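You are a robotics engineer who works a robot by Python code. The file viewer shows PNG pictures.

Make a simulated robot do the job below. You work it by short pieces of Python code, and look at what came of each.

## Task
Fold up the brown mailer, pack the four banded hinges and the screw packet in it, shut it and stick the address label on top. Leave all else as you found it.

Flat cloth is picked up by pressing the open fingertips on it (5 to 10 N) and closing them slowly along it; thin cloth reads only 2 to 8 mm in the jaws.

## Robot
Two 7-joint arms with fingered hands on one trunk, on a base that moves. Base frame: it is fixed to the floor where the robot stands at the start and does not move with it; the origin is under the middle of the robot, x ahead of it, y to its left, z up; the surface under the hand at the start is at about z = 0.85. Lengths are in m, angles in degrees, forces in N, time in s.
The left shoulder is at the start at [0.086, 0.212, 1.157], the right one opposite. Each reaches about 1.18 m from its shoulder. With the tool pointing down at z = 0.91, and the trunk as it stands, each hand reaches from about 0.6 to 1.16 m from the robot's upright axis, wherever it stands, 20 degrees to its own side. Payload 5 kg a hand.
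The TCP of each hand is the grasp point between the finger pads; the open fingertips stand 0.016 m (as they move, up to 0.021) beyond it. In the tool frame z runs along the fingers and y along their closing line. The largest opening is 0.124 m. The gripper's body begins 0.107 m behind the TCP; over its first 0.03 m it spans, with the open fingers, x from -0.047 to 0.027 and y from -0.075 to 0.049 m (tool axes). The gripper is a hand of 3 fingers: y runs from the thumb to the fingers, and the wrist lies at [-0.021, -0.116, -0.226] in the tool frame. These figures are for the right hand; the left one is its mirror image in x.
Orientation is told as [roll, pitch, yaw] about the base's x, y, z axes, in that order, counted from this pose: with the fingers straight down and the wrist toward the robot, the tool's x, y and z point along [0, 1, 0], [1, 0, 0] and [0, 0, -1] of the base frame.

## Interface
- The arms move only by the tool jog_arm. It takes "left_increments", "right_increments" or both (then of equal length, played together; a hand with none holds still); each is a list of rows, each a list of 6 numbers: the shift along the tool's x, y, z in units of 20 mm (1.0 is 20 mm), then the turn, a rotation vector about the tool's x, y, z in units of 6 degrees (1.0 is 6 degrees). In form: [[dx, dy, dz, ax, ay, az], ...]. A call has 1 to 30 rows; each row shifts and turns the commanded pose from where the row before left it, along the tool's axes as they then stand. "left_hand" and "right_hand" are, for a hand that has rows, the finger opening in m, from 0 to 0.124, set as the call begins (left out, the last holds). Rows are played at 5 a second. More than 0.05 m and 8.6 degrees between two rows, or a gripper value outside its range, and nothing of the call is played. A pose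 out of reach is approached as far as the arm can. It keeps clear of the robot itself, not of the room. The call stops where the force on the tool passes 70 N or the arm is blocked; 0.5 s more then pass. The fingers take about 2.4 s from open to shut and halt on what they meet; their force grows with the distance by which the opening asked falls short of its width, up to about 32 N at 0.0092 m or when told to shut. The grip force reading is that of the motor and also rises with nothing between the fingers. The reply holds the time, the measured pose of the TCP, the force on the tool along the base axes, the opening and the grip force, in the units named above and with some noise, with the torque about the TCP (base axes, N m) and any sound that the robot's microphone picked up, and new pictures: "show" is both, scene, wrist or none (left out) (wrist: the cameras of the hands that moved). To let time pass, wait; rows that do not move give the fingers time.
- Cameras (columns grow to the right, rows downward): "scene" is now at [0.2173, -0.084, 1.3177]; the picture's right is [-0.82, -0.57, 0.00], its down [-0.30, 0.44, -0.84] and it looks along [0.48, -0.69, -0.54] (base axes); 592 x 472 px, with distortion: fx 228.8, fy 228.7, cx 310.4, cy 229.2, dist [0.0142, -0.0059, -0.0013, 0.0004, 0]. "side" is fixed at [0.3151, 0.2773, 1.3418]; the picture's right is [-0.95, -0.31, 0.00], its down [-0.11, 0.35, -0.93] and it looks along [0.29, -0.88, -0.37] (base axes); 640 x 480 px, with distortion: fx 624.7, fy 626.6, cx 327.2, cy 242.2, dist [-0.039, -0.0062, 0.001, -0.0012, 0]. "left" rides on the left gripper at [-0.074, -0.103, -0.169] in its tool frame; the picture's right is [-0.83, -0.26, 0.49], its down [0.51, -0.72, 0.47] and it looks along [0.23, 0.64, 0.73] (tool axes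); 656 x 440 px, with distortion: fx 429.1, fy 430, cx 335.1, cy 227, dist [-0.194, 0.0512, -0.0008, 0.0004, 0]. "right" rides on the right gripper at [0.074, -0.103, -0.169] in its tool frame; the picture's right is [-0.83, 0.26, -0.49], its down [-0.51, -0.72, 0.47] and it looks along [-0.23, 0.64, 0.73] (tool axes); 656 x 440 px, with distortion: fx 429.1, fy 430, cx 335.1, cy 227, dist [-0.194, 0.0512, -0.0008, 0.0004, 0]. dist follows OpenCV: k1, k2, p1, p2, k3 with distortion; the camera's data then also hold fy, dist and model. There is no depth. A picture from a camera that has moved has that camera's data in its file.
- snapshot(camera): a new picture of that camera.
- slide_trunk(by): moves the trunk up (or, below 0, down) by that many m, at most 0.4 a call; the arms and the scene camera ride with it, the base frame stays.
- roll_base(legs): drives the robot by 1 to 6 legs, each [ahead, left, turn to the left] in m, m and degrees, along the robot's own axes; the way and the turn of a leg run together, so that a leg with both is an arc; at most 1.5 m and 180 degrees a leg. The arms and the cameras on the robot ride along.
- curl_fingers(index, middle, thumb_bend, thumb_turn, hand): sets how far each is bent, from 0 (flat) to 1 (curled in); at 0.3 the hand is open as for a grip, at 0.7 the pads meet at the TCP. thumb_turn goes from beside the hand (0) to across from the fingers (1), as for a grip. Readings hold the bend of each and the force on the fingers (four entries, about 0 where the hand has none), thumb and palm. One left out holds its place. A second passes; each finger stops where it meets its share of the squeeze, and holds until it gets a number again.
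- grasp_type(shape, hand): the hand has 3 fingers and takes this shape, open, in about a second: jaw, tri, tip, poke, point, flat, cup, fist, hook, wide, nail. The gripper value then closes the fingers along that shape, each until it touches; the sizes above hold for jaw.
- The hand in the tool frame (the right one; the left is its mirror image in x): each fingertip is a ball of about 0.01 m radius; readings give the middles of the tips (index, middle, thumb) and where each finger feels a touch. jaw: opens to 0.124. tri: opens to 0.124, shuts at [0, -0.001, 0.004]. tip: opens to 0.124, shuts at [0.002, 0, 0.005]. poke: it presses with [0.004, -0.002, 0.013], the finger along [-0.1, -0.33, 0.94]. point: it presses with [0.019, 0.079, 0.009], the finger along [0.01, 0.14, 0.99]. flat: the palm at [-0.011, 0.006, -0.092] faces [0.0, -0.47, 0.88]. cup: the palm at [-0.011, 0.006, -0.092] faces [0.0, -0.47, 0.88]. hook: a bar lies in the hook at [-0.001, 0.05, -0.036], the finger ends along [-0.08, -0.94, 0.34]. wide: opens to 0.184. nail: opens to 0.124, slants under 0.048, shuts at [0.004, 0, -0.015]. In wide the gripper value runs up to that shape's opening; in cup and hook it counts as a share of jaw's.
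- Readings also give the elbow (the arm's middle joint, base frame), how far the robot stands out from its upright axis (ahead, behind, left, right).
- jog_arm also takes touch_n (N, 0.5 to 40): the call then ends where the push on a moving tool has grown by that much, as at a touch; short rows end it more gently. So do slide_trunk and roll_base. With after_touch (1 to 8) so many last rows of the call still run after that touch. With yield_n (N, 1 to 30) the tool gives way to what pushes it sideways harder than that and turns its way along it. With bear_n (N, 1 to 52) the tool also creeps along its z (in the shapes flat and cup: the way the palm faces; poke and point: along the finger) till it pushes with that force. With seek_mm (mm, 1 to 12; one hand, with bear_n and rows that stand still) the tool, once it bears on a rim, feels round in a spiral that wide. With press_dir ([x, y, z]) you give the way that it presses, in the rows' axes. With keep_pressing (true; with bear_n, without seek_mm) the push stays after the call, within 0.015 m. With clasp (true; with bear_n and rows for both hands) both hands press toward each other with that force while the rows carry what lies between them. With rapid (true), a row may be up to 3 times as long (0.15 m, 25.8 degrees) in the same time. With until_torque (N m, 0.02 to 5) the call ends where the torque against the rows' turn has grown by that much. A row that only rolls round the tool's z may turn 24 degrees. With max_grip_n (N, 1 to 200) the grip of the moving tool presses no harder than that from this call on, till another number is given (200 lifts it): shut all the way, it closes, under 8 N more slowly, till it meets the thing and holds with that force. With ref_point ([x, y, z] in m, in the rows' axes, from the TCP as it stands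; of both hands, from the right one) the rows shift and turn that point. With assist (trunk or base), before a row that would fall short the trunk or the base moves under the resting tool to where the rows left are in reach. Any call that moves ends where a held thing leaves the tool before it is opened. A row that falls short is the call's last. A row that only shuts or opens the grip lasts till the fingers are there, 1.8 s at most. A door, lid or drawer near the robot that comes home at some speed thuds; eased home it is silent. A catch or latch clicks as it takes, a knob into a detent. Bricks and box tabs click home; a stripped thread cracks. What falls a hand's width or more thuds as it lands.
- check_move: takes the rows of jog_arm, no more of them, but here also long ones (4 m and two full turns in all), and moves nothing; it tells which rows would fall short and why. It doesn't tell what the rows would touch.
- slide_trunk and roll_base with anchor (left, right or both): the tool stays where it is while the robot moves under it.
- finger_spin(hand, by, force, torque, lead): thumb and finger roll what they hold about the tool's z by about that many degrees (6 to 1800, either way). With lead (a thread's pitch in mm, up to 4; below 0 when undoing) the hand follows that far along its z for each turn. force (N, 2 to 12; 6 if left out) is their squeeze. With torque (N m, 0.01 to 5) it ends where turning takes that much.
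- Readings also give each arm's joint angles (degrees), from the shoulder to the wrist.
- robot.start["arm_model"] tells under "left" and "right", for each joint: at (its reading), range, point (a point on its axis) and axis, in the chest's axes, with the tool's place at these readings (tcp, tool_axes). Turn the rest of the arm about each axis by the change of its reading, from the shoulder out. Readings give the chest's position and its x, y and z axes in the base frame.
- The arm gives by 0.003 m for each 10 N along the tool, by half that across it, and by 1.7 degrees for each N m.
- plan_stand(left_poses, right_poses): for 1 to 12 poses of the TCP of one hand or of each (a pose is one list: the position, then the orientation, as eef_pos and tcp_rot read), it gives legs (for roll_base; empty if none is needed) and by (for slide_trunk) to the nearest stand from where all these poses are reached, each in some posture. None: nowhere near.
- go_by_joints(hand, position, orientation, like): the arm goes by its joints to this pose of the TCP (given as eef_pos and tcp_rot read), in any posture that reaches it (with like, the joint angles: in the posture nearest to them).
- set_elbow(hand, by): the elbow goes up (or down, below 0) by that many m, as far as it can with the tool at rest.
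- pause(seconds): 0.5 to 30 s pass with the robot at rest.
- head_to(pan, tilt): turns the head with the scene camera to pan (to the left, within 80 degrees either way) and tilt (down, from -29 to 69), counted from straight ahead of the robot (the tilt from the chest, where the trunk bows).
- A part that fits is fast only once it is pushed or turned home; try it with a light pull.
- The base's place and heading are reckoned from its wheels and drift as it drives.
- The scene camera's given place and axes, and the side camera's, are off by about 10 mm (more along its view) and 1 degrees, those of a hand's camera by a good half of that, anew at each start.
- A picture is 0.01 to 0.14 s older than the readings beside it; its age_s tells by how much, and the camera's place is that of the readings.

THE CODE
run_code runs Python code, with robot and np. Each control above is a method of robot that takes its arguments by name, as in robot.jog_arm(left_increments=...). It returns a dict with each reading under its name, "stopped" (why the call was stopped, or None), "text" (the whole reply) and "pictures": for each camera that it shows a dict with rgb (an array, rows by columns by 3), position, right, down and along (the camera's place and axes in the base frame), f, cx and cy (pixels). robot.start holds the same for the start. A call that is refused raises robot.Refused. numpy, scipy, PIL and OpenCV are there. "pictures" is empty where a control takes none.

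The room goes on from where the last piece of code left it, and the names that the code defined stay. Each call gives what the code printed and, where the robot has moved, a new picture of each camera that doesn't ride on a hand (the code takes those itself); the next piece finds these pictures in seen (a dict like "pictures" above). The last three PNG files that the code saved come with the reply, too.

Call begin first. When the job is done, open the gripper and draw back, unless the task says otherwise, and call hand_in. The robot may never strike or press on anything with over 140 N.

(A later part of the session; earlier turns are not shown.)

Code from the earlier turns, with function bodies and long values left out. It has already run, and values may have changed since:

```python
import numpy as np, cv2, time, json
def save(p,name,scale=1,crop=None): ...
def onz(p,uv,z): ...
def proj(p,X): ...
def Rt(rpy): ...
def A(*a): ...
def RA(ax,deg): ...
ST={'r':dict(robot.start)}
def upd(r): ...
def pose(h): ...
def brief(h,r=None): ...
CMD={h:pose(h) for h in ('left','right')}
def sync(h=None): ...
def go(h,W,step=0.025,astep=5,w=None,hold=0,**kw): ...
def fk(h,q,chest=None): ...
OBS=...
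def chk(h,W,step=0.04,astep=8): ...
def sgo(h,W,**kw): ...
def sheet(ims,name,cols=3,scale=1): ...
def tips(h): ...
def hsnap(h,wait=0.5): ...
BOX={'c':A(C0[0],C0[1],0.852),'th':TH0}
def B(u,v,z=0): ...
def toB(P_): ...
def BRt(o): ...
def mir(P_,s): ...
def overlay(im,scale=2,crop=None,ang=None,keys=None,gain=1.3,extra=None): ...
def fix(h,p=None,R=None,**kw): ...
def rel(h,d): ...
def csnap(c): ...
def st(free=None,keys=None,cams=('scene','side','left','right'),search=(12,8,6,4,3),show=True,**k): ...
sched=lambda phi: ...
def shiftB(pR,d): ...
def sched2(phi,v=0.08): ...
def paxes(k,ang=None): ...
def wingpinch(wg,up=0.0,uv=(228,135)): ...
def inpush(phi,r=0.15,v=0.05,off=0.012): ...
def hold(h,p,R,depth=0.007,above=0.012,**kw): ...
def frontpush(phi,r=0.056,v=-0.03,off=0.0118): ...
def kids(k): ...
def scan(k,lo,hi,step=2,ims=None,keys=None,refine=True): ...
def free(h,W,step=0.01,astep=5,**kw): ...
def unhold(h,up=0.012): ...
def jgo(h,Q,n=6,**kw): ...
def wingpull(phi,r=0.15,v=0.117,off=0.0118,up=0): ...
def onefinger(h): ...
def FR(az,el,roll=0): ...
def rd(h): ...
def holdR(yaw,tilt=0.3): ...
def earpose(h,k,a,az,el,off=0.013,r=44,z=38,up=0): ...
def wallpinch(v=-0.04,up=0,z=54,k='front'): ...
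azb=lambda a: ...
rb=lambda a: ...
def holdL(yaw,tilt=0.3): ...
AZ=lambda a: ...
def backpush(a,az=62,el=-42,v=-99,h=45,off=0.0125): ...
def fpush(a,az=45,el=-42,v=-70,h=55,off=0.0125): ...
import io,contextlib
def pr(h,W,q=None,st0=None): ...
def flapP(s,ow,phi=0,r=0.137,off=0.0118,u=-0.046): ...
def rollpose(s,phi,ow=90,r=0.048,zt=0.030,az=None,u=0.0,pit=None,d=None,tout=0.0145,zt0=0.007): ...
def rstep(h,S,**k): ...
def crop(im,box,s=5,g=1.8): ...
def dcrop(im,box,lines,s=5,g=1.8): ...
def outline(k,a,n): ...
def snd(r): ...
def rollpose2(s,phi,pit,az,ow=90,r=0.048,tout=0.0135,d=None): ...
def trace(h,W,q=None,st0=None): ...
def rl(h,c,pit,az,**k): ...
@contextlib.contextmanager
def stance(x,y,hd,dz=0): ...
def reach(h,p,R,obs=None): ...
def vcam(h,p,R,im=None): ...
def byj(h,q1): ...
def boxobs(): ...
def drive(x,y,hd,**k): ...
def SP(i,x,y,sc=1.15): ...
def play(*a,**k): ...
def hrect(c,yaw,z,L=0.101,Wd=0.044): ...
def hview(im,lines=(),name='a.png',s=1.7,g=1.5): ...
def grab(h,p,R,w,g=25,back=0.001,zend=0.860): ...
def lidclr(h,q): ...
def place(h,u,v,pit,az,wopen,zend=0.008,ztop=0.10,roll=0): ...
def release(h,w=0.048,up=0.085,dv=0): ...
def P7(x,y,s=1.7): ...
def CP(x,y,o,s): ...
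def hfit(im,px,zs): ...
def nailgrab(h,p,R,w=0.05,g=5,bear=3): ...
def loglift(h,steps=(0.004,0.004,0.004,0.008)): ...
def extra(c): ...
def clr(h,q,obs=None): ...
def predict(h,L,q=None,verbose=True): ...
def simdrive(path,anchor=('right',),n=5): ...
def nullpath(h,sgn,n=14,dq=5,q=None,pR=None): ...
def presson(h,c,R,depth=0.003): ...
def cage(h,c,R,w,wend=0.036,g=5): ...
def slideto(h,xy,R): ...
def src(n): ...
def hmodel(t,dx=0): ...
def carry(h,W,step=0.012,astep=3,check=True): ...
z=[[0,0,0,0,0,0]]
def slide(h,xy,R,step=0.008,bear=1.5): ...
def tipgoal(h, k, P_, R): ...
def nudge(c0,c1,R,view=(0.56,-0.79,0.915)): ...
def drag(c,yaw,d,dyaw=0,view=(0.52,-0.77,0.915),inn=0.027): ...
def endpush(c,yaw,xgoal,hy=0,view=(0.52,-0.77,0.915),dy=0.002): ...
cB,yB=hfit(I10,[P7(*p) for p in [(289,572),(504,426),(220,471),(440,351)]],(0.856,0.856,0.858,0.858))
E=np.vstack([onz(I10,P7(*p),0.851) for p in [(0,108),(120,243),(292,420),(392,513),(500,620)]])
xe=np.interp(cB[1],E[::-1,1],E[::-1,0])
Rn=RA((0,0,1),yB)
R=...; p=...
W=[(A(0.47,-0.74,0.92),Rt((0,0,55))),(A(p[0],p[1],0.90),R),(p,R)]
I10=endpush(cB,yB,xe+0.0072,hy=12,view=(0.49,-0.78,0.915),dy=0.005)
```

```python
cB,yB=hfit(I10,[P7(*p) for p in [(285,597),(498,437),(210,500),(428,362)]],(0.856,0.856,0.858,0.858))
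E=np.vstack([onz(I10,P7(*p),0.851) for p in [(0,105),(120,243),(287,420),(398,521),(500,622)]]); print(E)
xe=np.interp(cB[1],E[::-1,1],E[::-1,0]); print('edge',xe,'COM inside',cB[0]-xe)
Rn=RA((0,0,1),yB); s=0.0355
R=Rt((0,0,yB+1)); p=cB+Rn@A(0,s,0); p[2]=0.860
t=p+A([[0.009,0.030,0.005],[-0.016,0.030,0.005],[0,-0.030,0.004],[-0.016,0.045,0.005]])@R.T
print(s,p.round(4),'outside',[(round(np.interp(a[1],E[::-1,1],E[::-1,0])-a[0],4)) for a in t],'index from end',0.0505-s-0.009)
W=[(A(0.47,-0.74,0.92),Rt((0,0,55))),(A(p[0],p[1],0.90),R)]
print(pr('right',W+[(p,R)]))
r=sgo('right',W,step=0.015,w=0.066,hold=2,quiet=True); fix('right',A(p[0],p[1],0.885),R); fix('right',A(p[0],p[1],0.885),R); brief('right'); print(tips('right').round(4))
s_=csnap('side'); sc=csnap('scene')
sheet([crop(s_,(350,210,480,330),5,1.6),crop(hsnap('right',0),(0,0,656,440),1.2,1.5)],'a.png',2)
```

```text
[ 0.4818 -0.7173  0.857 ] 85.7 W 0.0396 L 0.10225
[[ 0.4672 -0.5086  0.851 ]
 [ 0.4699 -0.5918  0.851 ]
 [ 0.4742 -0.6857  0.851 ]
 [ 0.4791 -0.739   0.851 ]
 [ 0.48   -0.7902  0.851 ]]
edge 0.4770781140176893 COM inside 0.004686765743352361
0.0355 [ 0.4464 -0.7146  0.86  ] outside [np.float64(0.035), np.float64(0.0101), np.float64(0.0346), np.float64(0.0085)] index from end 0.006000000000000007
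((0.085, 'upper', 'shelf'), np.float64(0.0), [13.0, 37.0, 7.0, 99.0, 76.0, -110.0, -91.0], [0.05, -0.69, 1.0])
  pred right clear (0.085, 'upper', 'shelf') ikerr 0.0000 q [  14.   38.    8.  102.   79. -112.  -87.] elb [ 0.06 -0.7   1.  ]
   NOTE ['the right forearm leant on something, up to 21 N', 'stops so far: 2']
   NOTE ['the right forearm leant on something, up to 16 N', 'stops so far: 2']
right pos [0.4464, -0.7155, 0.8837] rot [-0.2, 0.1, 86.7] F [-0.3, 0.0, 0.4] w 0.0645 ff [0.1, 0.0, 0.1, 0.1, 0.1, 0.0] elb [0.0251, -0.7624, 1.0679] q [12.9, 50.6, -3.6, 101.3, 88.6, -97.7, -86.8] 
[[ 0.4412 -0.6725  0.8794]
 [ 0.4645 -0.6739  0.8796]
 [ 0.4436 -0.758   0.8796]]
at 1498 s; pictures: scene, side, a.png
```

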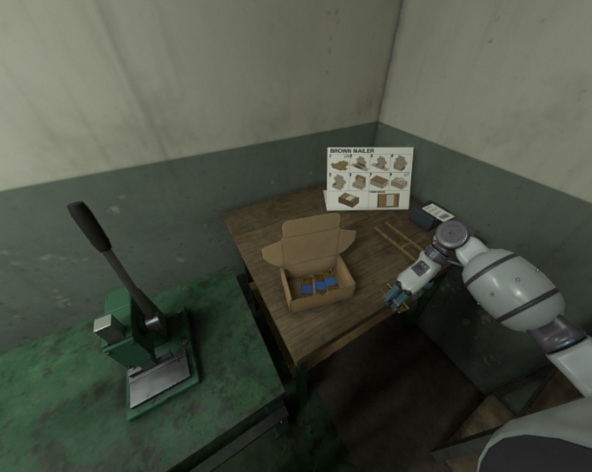

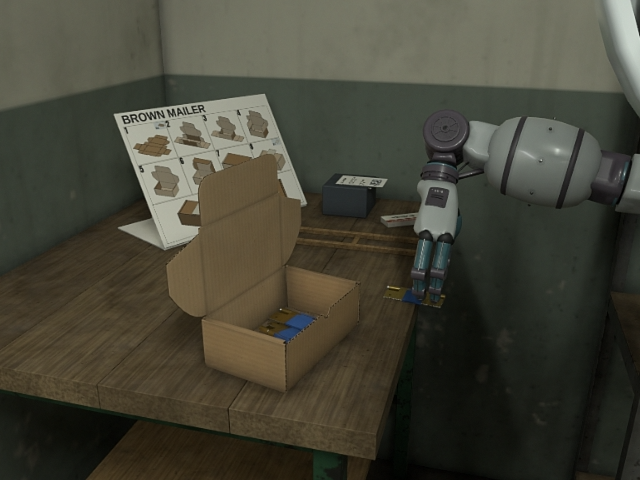

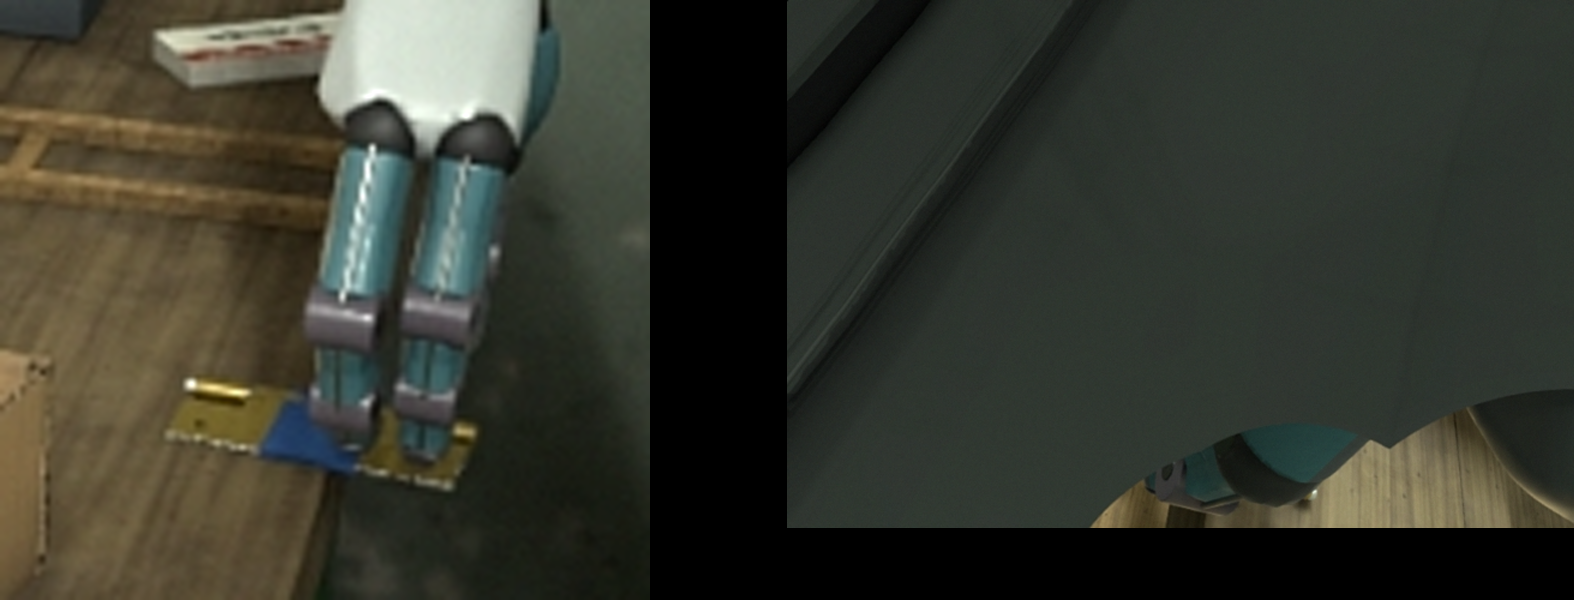

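```python
r=upd(robot.pause(seconds=0.5)); print(snd(r)); print(r['right_elbow'])
q=A(r['right_joint angles']); print(clr('right',q)); print(OBS)
r=robot.head_to(pan=-80,tilt=45); upd(r); im=r['pictures']['scene']; print(snd(r))
o,Rr,_=fk('right',q)
print(proj(im,A([ST['r']['right_elbow']])))
save(crop(im,(0,0,592,472),2,2.0),'a.png')
```

```text
['stops so far: 2']
[0.0251, -0.7624, 1.0679]
(0.023, 'upper', 'shelf')
{'table': ((0.455, -1.25, 0.0), (1.3, -0.31, 0.85)), 'press': ((0.635, 0.01, 0.6), (0.89, 0.11, 0.985)), 'bench': ((0.42, -0.28, 0), (1.3, 0.8, 0.65)), 'shelf': ((-1.2, -1.3, 0), (0.07, -0.85, 1.8)), 'wall': ((-2, -1.5, 0), (2, -1.22, 2.5)), 'ram': ((0.64, 0.025, 0.9), (0.69, 0.075, 1.045)), 'lev1': ((0.68, -0.035, 0.84), (0.77, 0.02, 0.97)), 'lv0': ((np.float64(0.7173499999999999), -0.026, np.float64(0.97)), (np.float64(0.76535), 0.01, np.float64(1.0))), 'lv1': ((np.float64(0.7266499999999999), -0.026, np.float64(1.0)), (np.float64(0.77465), 0.01, np.float64(1.03))), 'lv2': ((np.float64(0.73595), -0.026, np.float64(1.03)), (np.float64(0.78395), 0.01, np.float64(1.06))), 'lv3': ((np.float64(0.74525), -0.026, np.float64(1.06)), (np.float64(0.79325), 0.01, np.float64(1.09))), 'lv4': ((np.float64(0.7545499999999999), -0.026, np.float64(1.09)), (np.float64(0.80255), 0.01, np.float64(1.12))), 'lv5': ((np.float64(0.76385), -0.026, np.float64(1.12)), (np.float64(0.8118500000000001), 0.01, np.float64(1.1500000000000001))), 'lv6': ((np.float64(0.77315), -0.026, np.float64(1.1500000000000001)), (np.float64(0.82115), 0.01, np.float64(1.1800000000000002))), 'lv7': ((np.float64(0.78245), -0.026, np.float64(1.1800000000000002)), (np.float64(0.83045), 0.01, np.float64(1.2100000000000002))), 'lv8': ((np.float64(0.79175), -0.026, np.float64(1.2100000000000002)), (np.float64(0.83975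), 0.01, np.float64(1.2400000000000002))), 'lv9': ((np.float64(0.80105), -0.026, np.float64(1.2400000000000002)), (np.float64(0.8490500000000001), 0.01, np.float64(1.2700000000000002))), 'lv10': ((np.float64(0.81035), -0.026, np.float64(1.2700000000000002)), (np.float64(0.8583500000000001), 0.01, np.float64(1.3000000000000003))), 'sack': ((0.42, 0.36, 0.6), (0.95, 0.9, 0.85)), 'disp': ((0.62, -1.2, 0.85), (0.79, -1.07, 0.94))}
['stops so far: 2']
[[334.9689 223.9171]]
at 1501 s; pictures: scene, side, a.png
```

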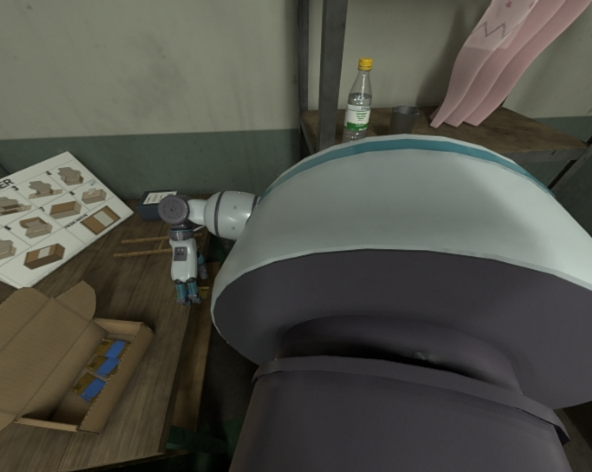

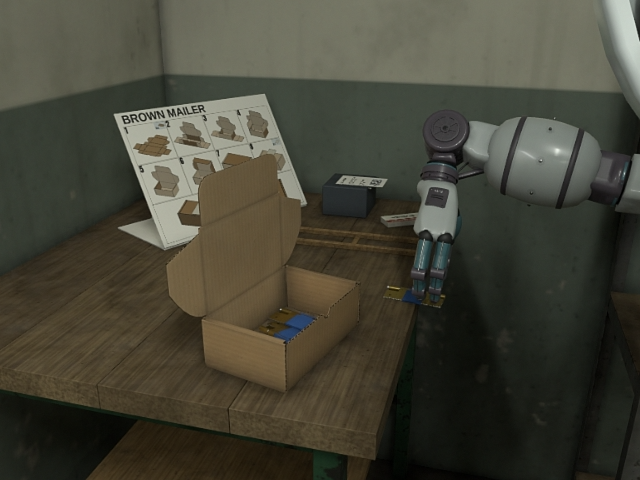

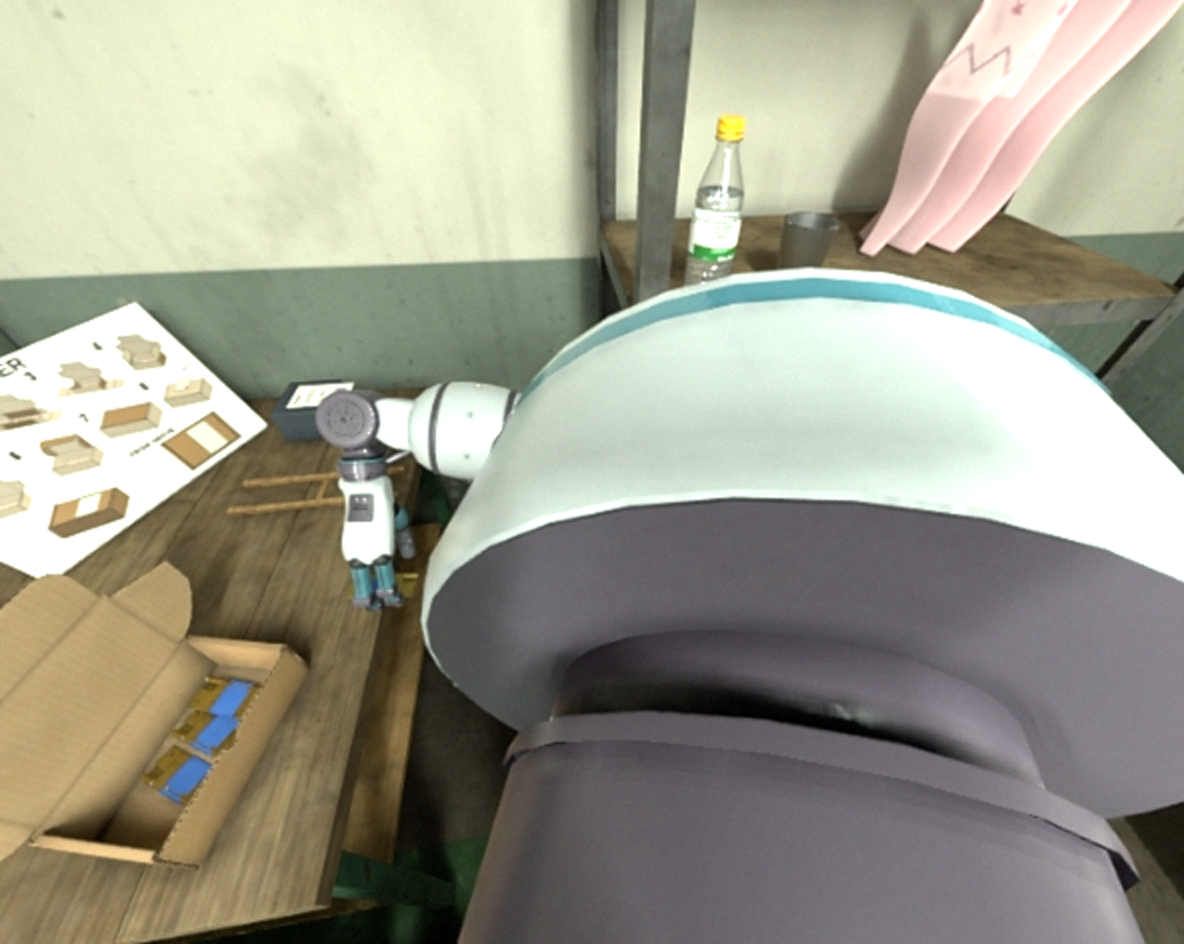

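```python
upd(robot.head_to(pan=-25,tilt=45))
p=A(0.4455,-0.7148,0.859)
r=go('right',[(A(p[0],p[1],0.872),R)],step=0.004,hold=1,quiet=True); print(snd(r),r['right_elbow'])
with contextlib.redirect_stdout(io.StringIO()): r=go('right',[(p,R)],step=0.002,touch_n=2,hold=2,quiet=True)
print(snd(r)); brief('right'); print(tips('right').round(4))
s_=csnap('side'); sc=csnap('scene'); u,v=proj(sc,p)[0].astype(int)
sheet([crop(s_,(350,210,480,330),5,1.6),crop(sc,(u-40,v-40,u+40,v+35),8,1.8)],'a.png',2)
```

```text
['stops so far: 2'] [0.023, -0.7586, 1.0696]
['stops so far: 2']
right pos [0.4442, -0.7152, 0.8574] rot [-0.2, 0.1, 86.7] F [0.2, 0.3, 0.0] w 0.0645 ff [0.1, 0.0, 0.0, 0.0, 0.0, 0.0] elb [0.0223, -0.7544, 1.0634] q [12.0, 49.7, -4.6, 99.4, 87.2, -96.2, -89.1] 
[[ 0.439  -0.6722  0.8531]
 [ 0.4623 -0.6736  0.8533]
 [ 0.4414 -0.7577  0.8533]]
at 1505 s; pictures: scene, side, a.png
```

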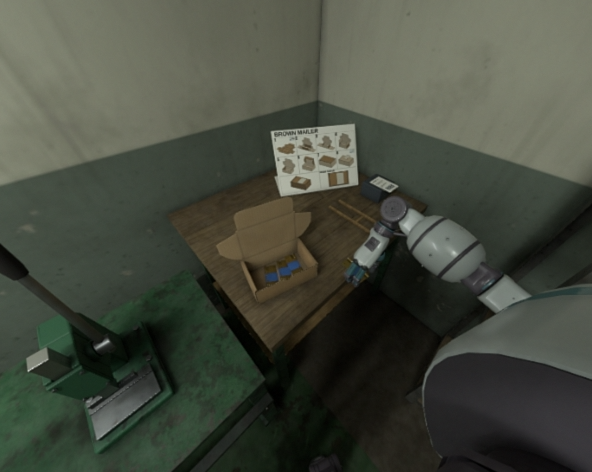

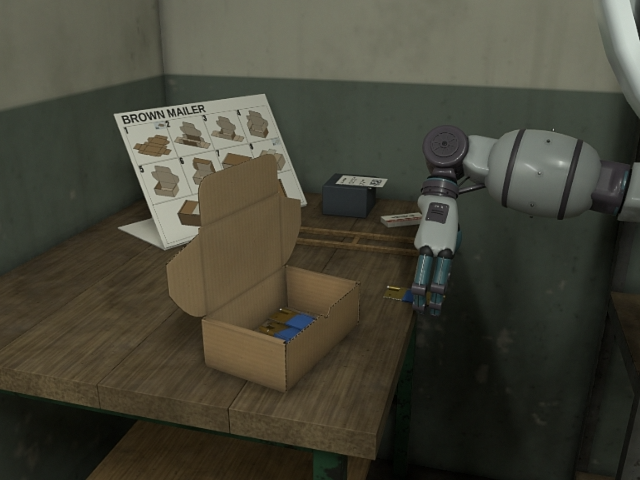

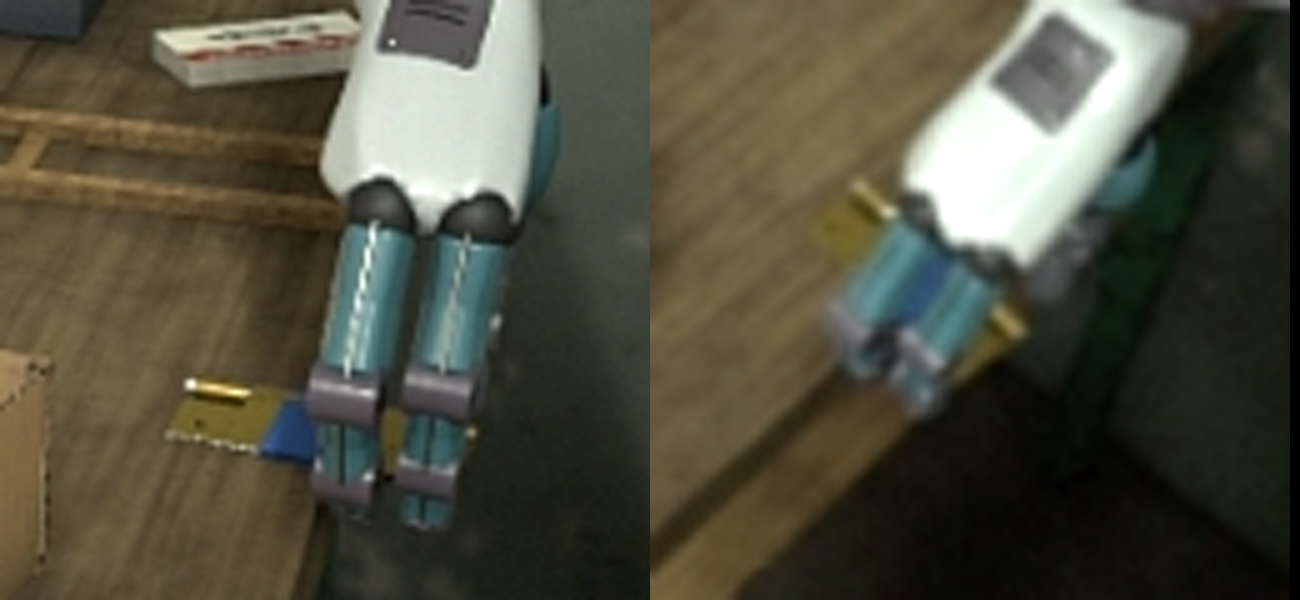

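```python
r=upd(robot.jog_arm(right_increments=z*10,right_hand=0.025,max_grip_n=6))
print(snd(r),r['right_grip_width'],r['right_finger forces'],r.get('right_touch'),r['right_fingertips'],r['right_force'])
r=upd(robot.jog_arm(right_increments=z*5,right_hand=0.025,max_grip_n=18))
print(snd(r),r['right_grip_width'],r['right_finger forces'],r.get('right_touch'),r['right_fingertips'],r['right_force'])
s_=csnap('side'); sc=csnap('scene'); u,v=proj(sc,p)[0].astype(int)
sheet([crop(s_,(350,210,480,330),5,1.6),crop(sc,(u-40,v-40,u+40,v+35),8,1.8)],'a.png',2)
```

```text
['stops so far: 2'] 0.0358 [2.9, 3.2, 0.1, 0.1, 6.0, 0.1] [[0.0079, 0.0192, 0.005], [-0.0154, 0.0201, 0.0055], [0.0003, -0.0229, 0.0039]] [[0.0079, 0.0266, 0.0054], [-0.0147, 0.0272, 0.0046], [-0.0004, -0.0309, 0.0034]] [-0.9, 0.6, 0.8]
['stops so far: 2'] 0.0354 [11.1, 7.1, 0.0, 0.1, 18.2, 0.0] [[0.0088, 0.0202, 0.005], [-0.0156, 0.0202, 0.0055], [0.0006, -0.0226, 0.0026]] [[0.0093, 0.0265, 0.0051], [-0.0161, 0.0268, 0.005], [0.0013, -0.0296, 0.0028]] [0.6, -1.0, 0.1]
at 1510 s; pictures: scene, side, a.png
```

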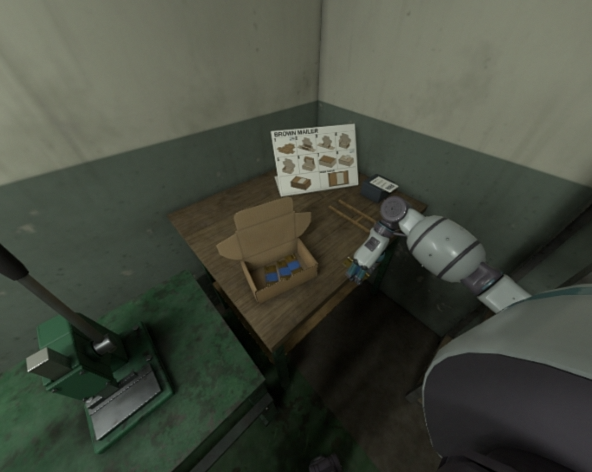

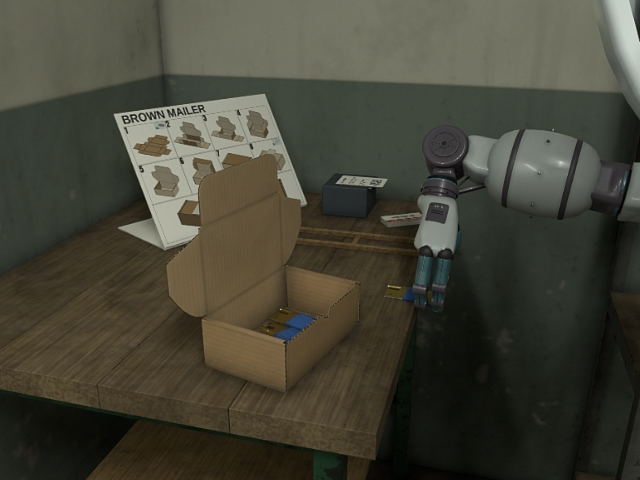

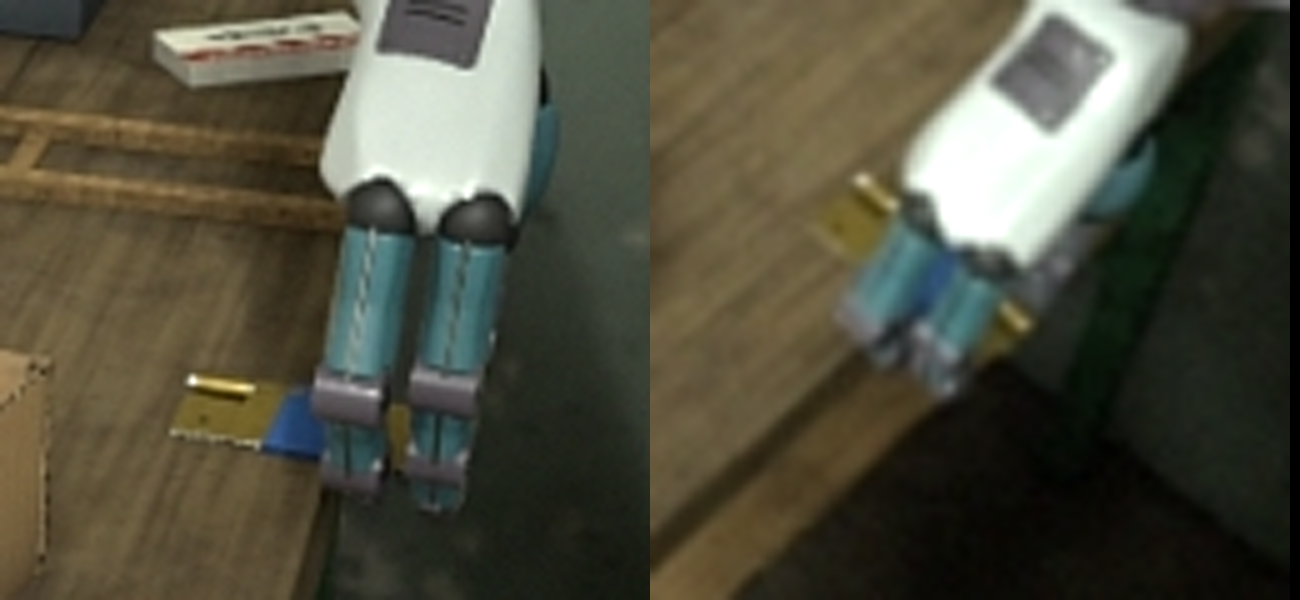

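```python
sync('right'); p=pose('right')[0]
W=[(p+A(0,0,0.016),None),(A(0.50,-0.712,0.874),Rt((0,0,80))),(A(0.56,-0.705,0.874),Rt((0,0,65)))]
W=[(a,CMD['right'][1] if b is None else b) for a,b in W]
print(pr('right',W))
r=go('right',W,step=0.008,astep=3,hold=2,quiet=True)
print(snd(r),r['right_grip_width'],r['right_finger forces'],r.get('right_touch'),r['right_elbow'],r['right_joint angles'])
s_=csnap('side')
sheet([crop(s_,(310,210,440,330),5,1.6),crop(hsnap('right',0),(0,0,656,440),1.3,1.5)],'a.png',2)
```

```text
((0.025, 'upper', 'shelf'), np.float64(0.0), [23.0, 43.0, -8.0, 94.0, 79.0, -89.0, -69.0], [0.1, -0.73, 1.04])
['stops so far: 2'] 0.0349 [11.0, 6.9, 0.1, 0.0, 17.8, 0.1] [[0.0092, 0.0208, 0.0045], [-0.0165, 0.0199, 0.0047], [0.0011, -0.0226, 0.0041]] [0.1023, -0.7374, 1.036] [23.4, 42.8, -8.2, 93.8, 79.6, -89.2, -69.1]
at 1513 s; pictures: scene, side, a.png
```

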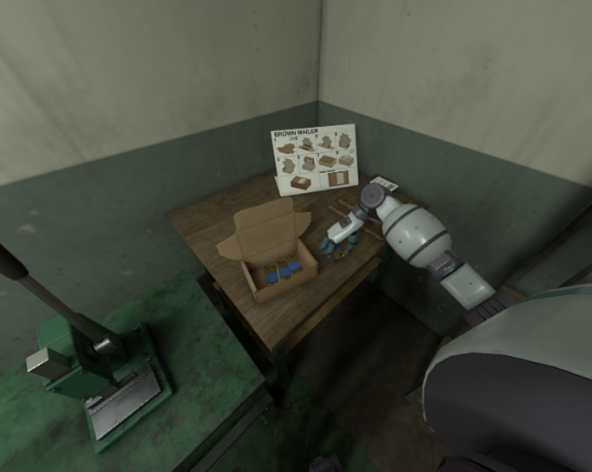

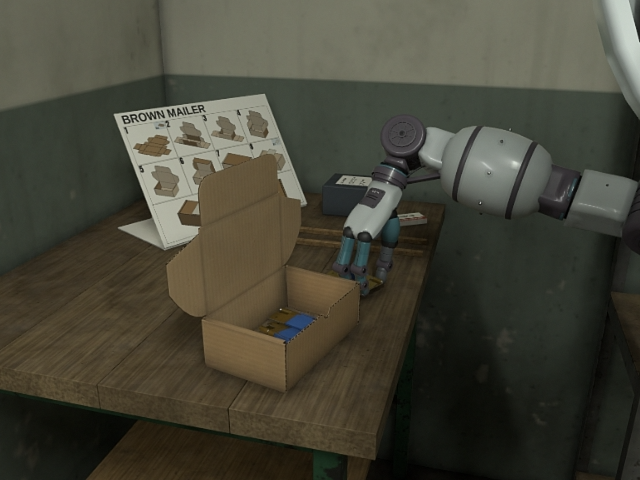

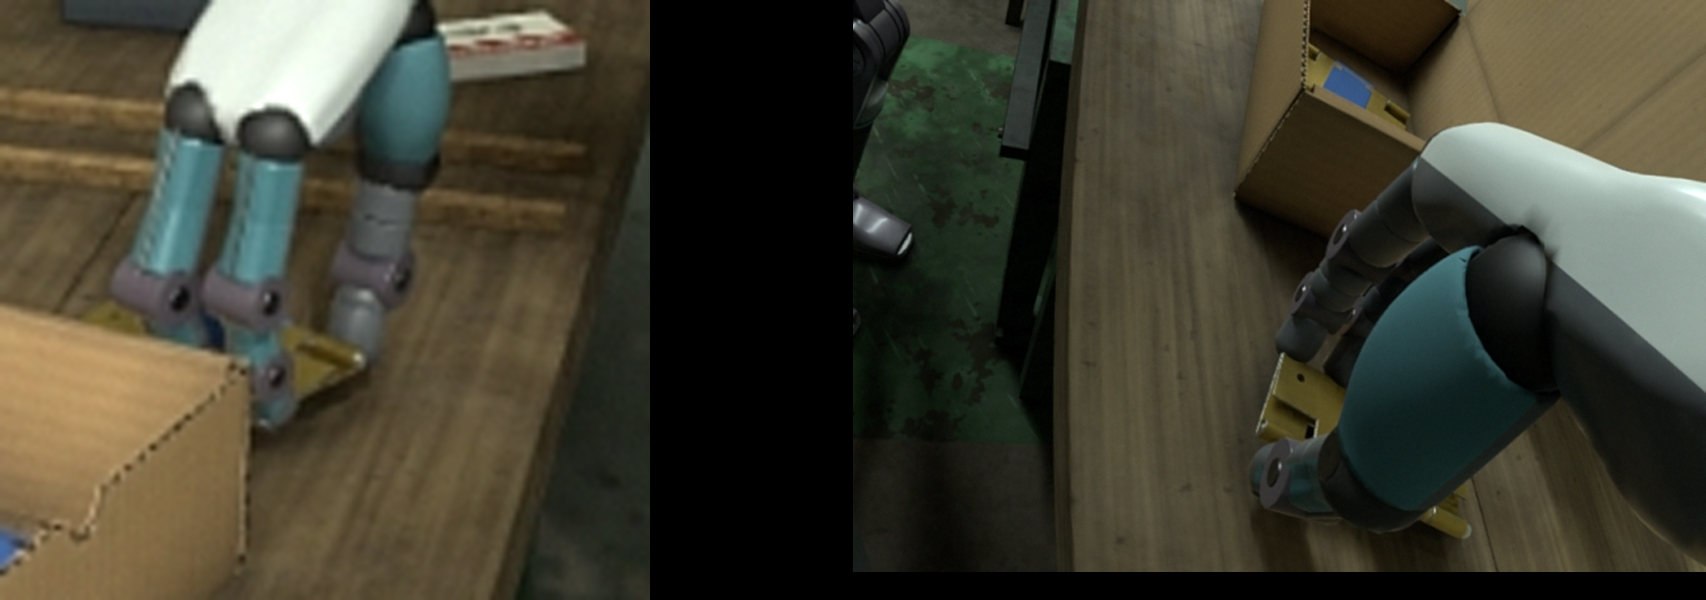

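```python
R=BRt((0,0,82)); 
W=[(B(-0.035,-0.205,0.105),BRt((0,0,76))),(B(-0.032,0.022,0.105),R)]
print(pr('right',W+[(B(-0.032,0.022,0.02),R)]))
r=carry('right',W,step=0.015); print(snd(r))
r=fix('right',B(-0.032,0.022,0.09),R); print(snd(r))
I=st(['x','y','th'],['owL','owR','front','back','lid','stL','stR','iwL','base'],cams=('right',),show=False)
print(BOX['c'],BOX['th'],(toB(pose('right')[0])*1000).round(),ST['r']['right_joint angles'])
s_=csnap('side')
sheet([overlay(IM['right'],1.2),crop(s_,(150,130,430,400),2,1.5)],'a.png',2)
```

```text
((0.042, 'wrist', 'lid'), np.float64(0.0), [28.0, 30.0, -24.0, 105.0, 68.0, -87.0, -54.0], [0.17, -0.66, 0.99])
  pred right clear (0.043, 'upper', 'shelf') ikerr 0.0000 q [ 33.  31. -22. 110.  71. -93. -47.] elb [ 0.2  -0.68  1.01]
0.0349 [11.0, 6.6, 0.1, 0.1, 17.8, 0.0] [[0.009, 0.0198, 0.0047], [-0.016, 0.0207, 0.0053], [0.0007, -0.0216, 0.0034]] None
['stops so far: 2']
['stops so far: 2']
fit n 76 med 0.57 {'x': 639.5, 'y': -495.5, 'th': -11.0} inT [29.5 96.9]
[ 0.6395 -0.4955  0.852 ] -11.048618634304328 [-33.  20.  90.] [32.0, 31.5, -22.7, 109.8, 70.8, -92.0, -47.9]
at 1519 s; pictures: scene, side, a.png
```

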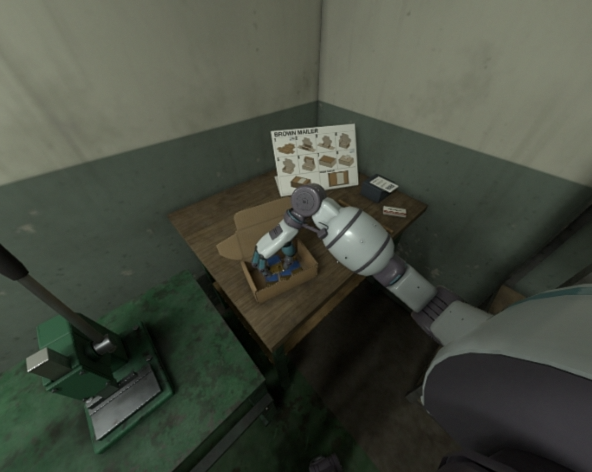

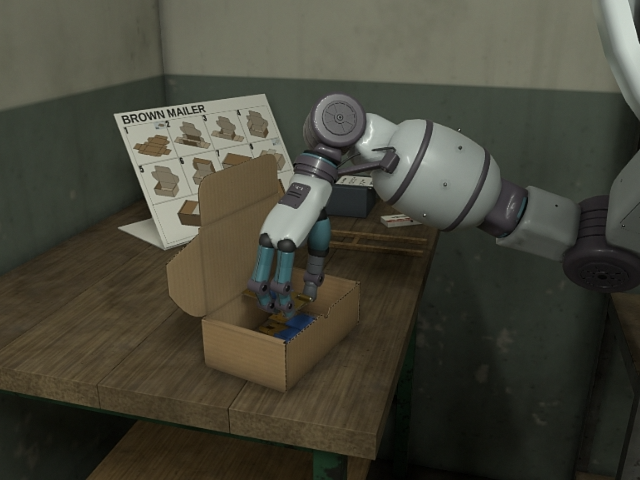

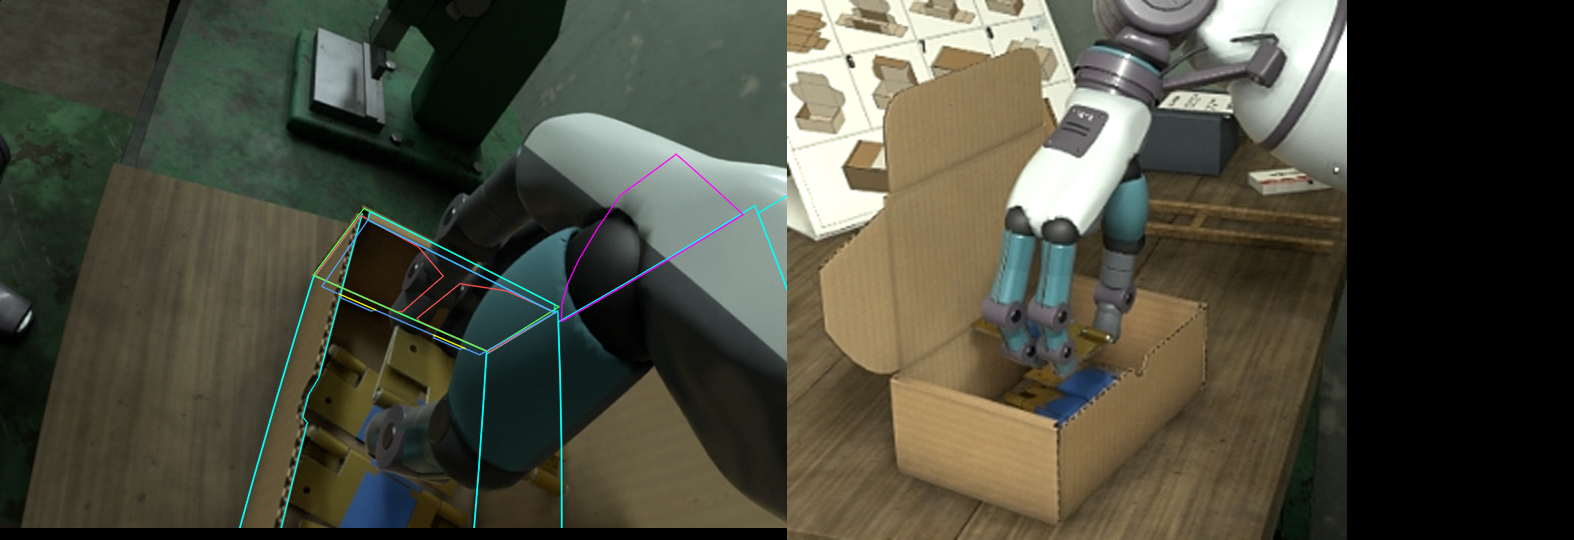

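```python
with contextlib.redirect_stdout(io.StringIO()): r=go('right',[(B(-0.033,0.024,0.012),R)],step=0.003,touch_n=2.5,quiet=True)
print((toB(pose('right')[0])*1000).round(),r['right_force'],r['right_finger forces'],snd(r))
zz=toB(pose('right')[0])[2]
if zz<0.034:
    sync('right')
    release('right',w=0.052,up=0.085,dv=-0.01)
    r=sgo('right',[(B(-0.03,-0.12,0.13),BRt((0,-1.5,62)))],step=0.015,hold=1,quiet=True)
I=st(['x','y','th'],['owL','owR','front','back','lid','stL','stR','iwL','base'],cams=('right',),show=False)
s_=csnap('side')
sheet([crop(IM['right'],(0,0,500,440),1.6,1.5),crop(s_,(150,130,430,400),2.5,1.5)],'a.png',2)
```

```text
[-33.  24.  24.] [0.3, 0.9, -0.5] [13.0, 7.1, 0.0, 0.0, 18.7, 0.0] ['stops so far: 2', "stopped in row 25 (right hand): the force on the tool changed by as much as was asked; the commanded pose now lies on the row's line, as far along as the tool got"]
['stops so far: 2'] 0.0534 [-0.1, -0.3, 0.8]
[-0.9, 0.2, -0.2] [0.1, 0.0, 0.1, 0.1, 0.1, 0.0]
  pred right clear (0.068, 'upper', 'shelf') ikerr 0.0000 q [ 25.  41.  -8. 111.  74. -88. -40.] elb [ 0.12 -0.73  1.03]
fit n 215 med 0.69 {'x': 639.4, 'y': -495.2, 'th': -11.3} inT [29.5 97.2]
at 1533 s; pictures: scene, side, a.png
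```

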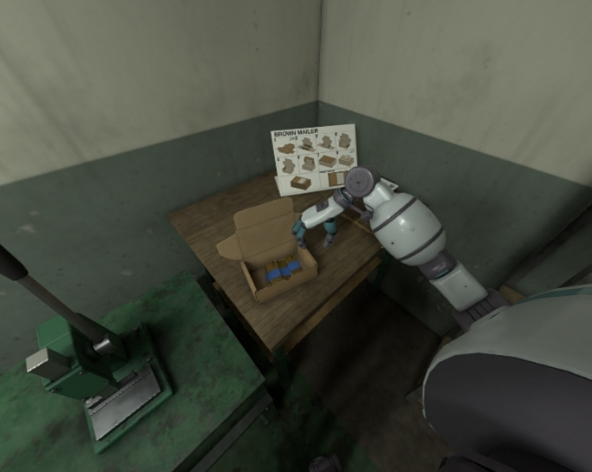

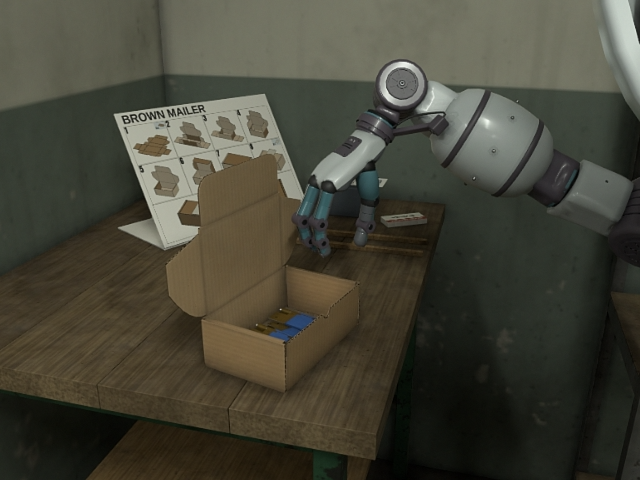

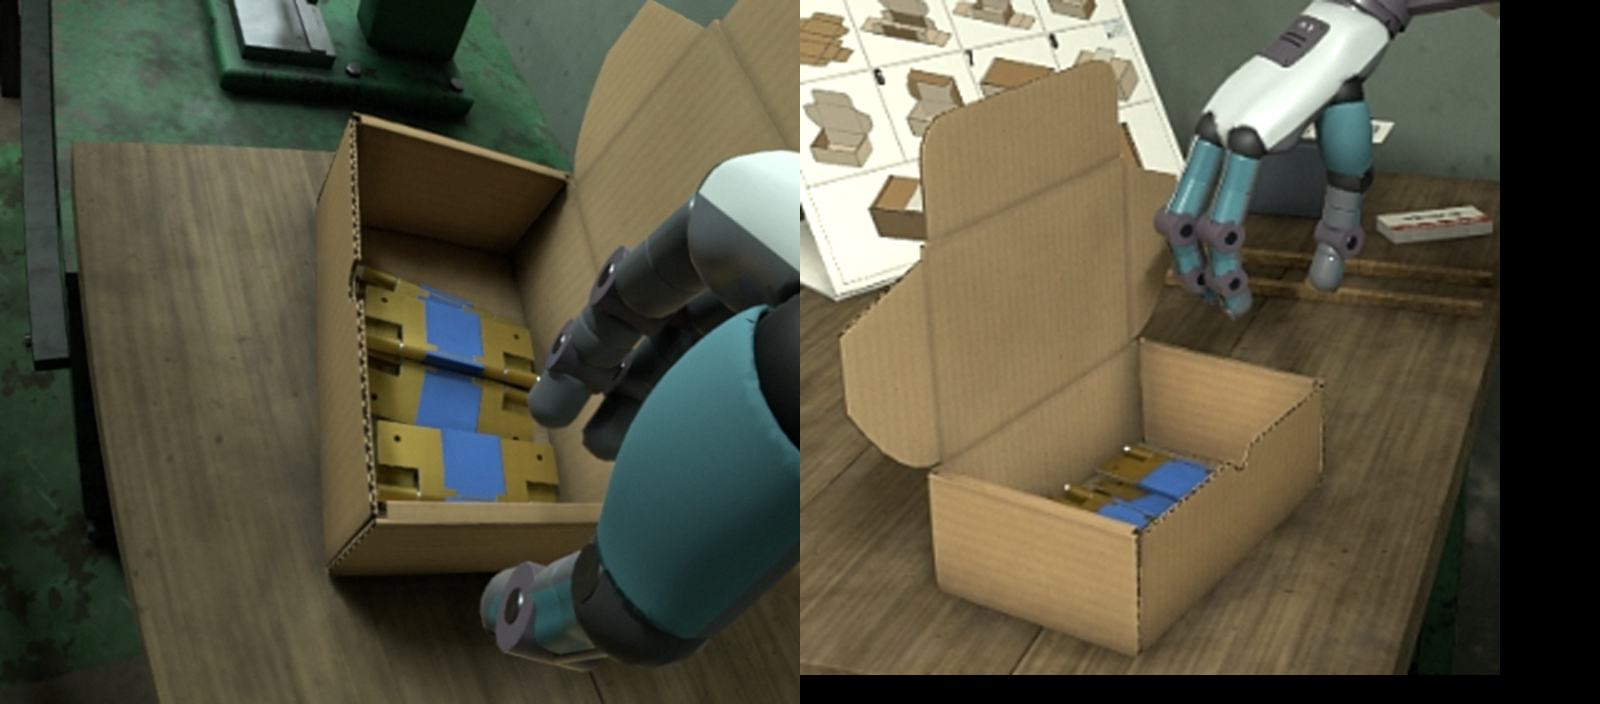

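```python
im=IM['right']
for nm,pts,zz in (('#3',[(397,438),(539,457),(378,421),(556,444)],0.864),('#4',[(384,297),(517,335),(366,283),(530,328)],0.870),('#2',[(377,403)],0.861),('#1',[(359,272)],0.861)):
    print(nm,[(toB(onz(im,P7(*p,1.6),zz)[0])*1000).round().tolist()[:2] for p in pts])
# side camera
print((toB(onz(s_,(150+(1127-800)/2.5,130+450/2.5),0.860)[0])*1000).round())
PK=A(0.58,-1.107,0.857)
for yaw in (-52,-40):
  W=[(B(-0.04,-0.24,0.13),BRt((0,0,40))),(A(0.60,-0.90,0.96),Rt((0,0,-10))),(A(0.58,-1.10,0.93),Rt((0,0,yaw))),(A(0.58,-1.107,0.866),Rt((0,0,yaw)))]
  print(pr('right',W)); 
  trace('right',W,A(ST['r']['right_joint angles'])) if yaw==-52 else None
```

```text
#3 [[-33.0, -47.0], [48.0, -52.0], [-42.0, -38.0], [61.0, -44.0]]
#4 [[-36.0, 34.0], [45.0, 22.0], [-45.0, 41.0], [55.0, 29.0]]
#2 [[-40.0, -26.0]]
#1 [[-46.0, 55.0]]
[ 53. -76.   8.]
((0.043, 'upper', 'shelf'), np.float64(0.0), [32.0, 40.0, 9.0, 66.0, 23.0, -63.0, 15.0], [0.16, -0.74, 1.05])
   [-40.0, -240.0, 130.0] (0.043, 'upper', 'shelf') 0.0 [17.0, 45.0, 5.0, 111.0, 68.0, -83.0, -29.0] [0.05, -0.74, 1.04]
   [41.0, -405.0, 108.0] (0.043, 'upper', 'shelf') 0.0 [23.0, 43.0, 7.0, 95.0, 48.0, -76.0, -8.0] [0.09, -0.74, 1.04]
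   [60.0, -605.0, 78.0] (0.045, 'upper', 'shelf') 0.0 [33.0, 42.0, 10.0, 73.0, 23.0, -70.0, 17.0] [0.15, -0.75, 1.06]
   [62.0, -612.0, 14.0] (0.066, 'upper', 'shelf') 0.0 [32.0, 40.0, 9.0, 66.0, 23.0, -63.0, 15.0] [0.16, -0.74, 1.05]
((0.041, 'upper', 'shelf'), np.float64(0.0), [33.0, 42.0, 8.0, 64.0, 33.0, -61.0, 0.0], [0.15, -0.75, 1.06])
at 1533 s; pictures: none, as the robot has not moved
```

```python
W=[(B(-0.02,-0.25,0.13),BRt((0,0,50))),(A(0.66,-0.86,0.97),Rt((0,0,10)))]
print(pr('right',W))
r=sgo('right',W,step=0.02,hold=1,quiet=True,w=0.075); 
r=upd(robot.set_elbow(hand='right',by=-0.06)); sync('right'); brief('right')
W=[(A(0.60,-1.0,0.97),Rt((0,0,-25))),(A(0.535,-1.105,0.925),Rt((0,0,-52)))]
print(pr('right',W+[(A(0.58,-1.107,0.866),Rt((0,0,-52)))]))
r=sgo('right',W,step=0.02,hold=1,quiet=True); print(snd(r))
I11=hsnap('right',0.6); hview(I11)
```

```text
((0.034, 'upper', 'shelf'), np.float64(0.0), [33.0, 42.0, -1.0, 87.0, 58.0, -78.0, -26.0], [0.15, -0.75, 1.06])
  pred right clear (0.033, 'upper', 'shelf') ikerr 0.0000 q [ 33.  42.  -1.  87.  58. -78. -26.] elb [ 0.15 -0.75  1.06]
right pos [0.6593, -0.8591, 0.9704] rot [0.0, -0.1, 10.0] F [-0.1, 0.2, -0.4] w 0.0722 ff [0.0, 0.1, 0.1, 0.1, 0.0, 0.0] elb [0.2301, -0.6603, 1.0023] q [35.6, 25.0, 16.9, 87.4, 41.0, -92.0, -38.1] 
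((0.116, 'cam', 'disp'), np.float64(0.0), [38.0, 27.0, 28.0, 66.0, 7.0, -67.0, -1.0], [0.23, -0.68, 1.02])
  pred right clear (0.143, 'wrist', 'wall') ikerr 0.0000 q [ 34.  28.  31.  77.  10. -76.  -2.] elb [ 0.2  -0.68  1.01]
['stops so far: 2']
at 1542 s; pictures: scene, side, a.png
```

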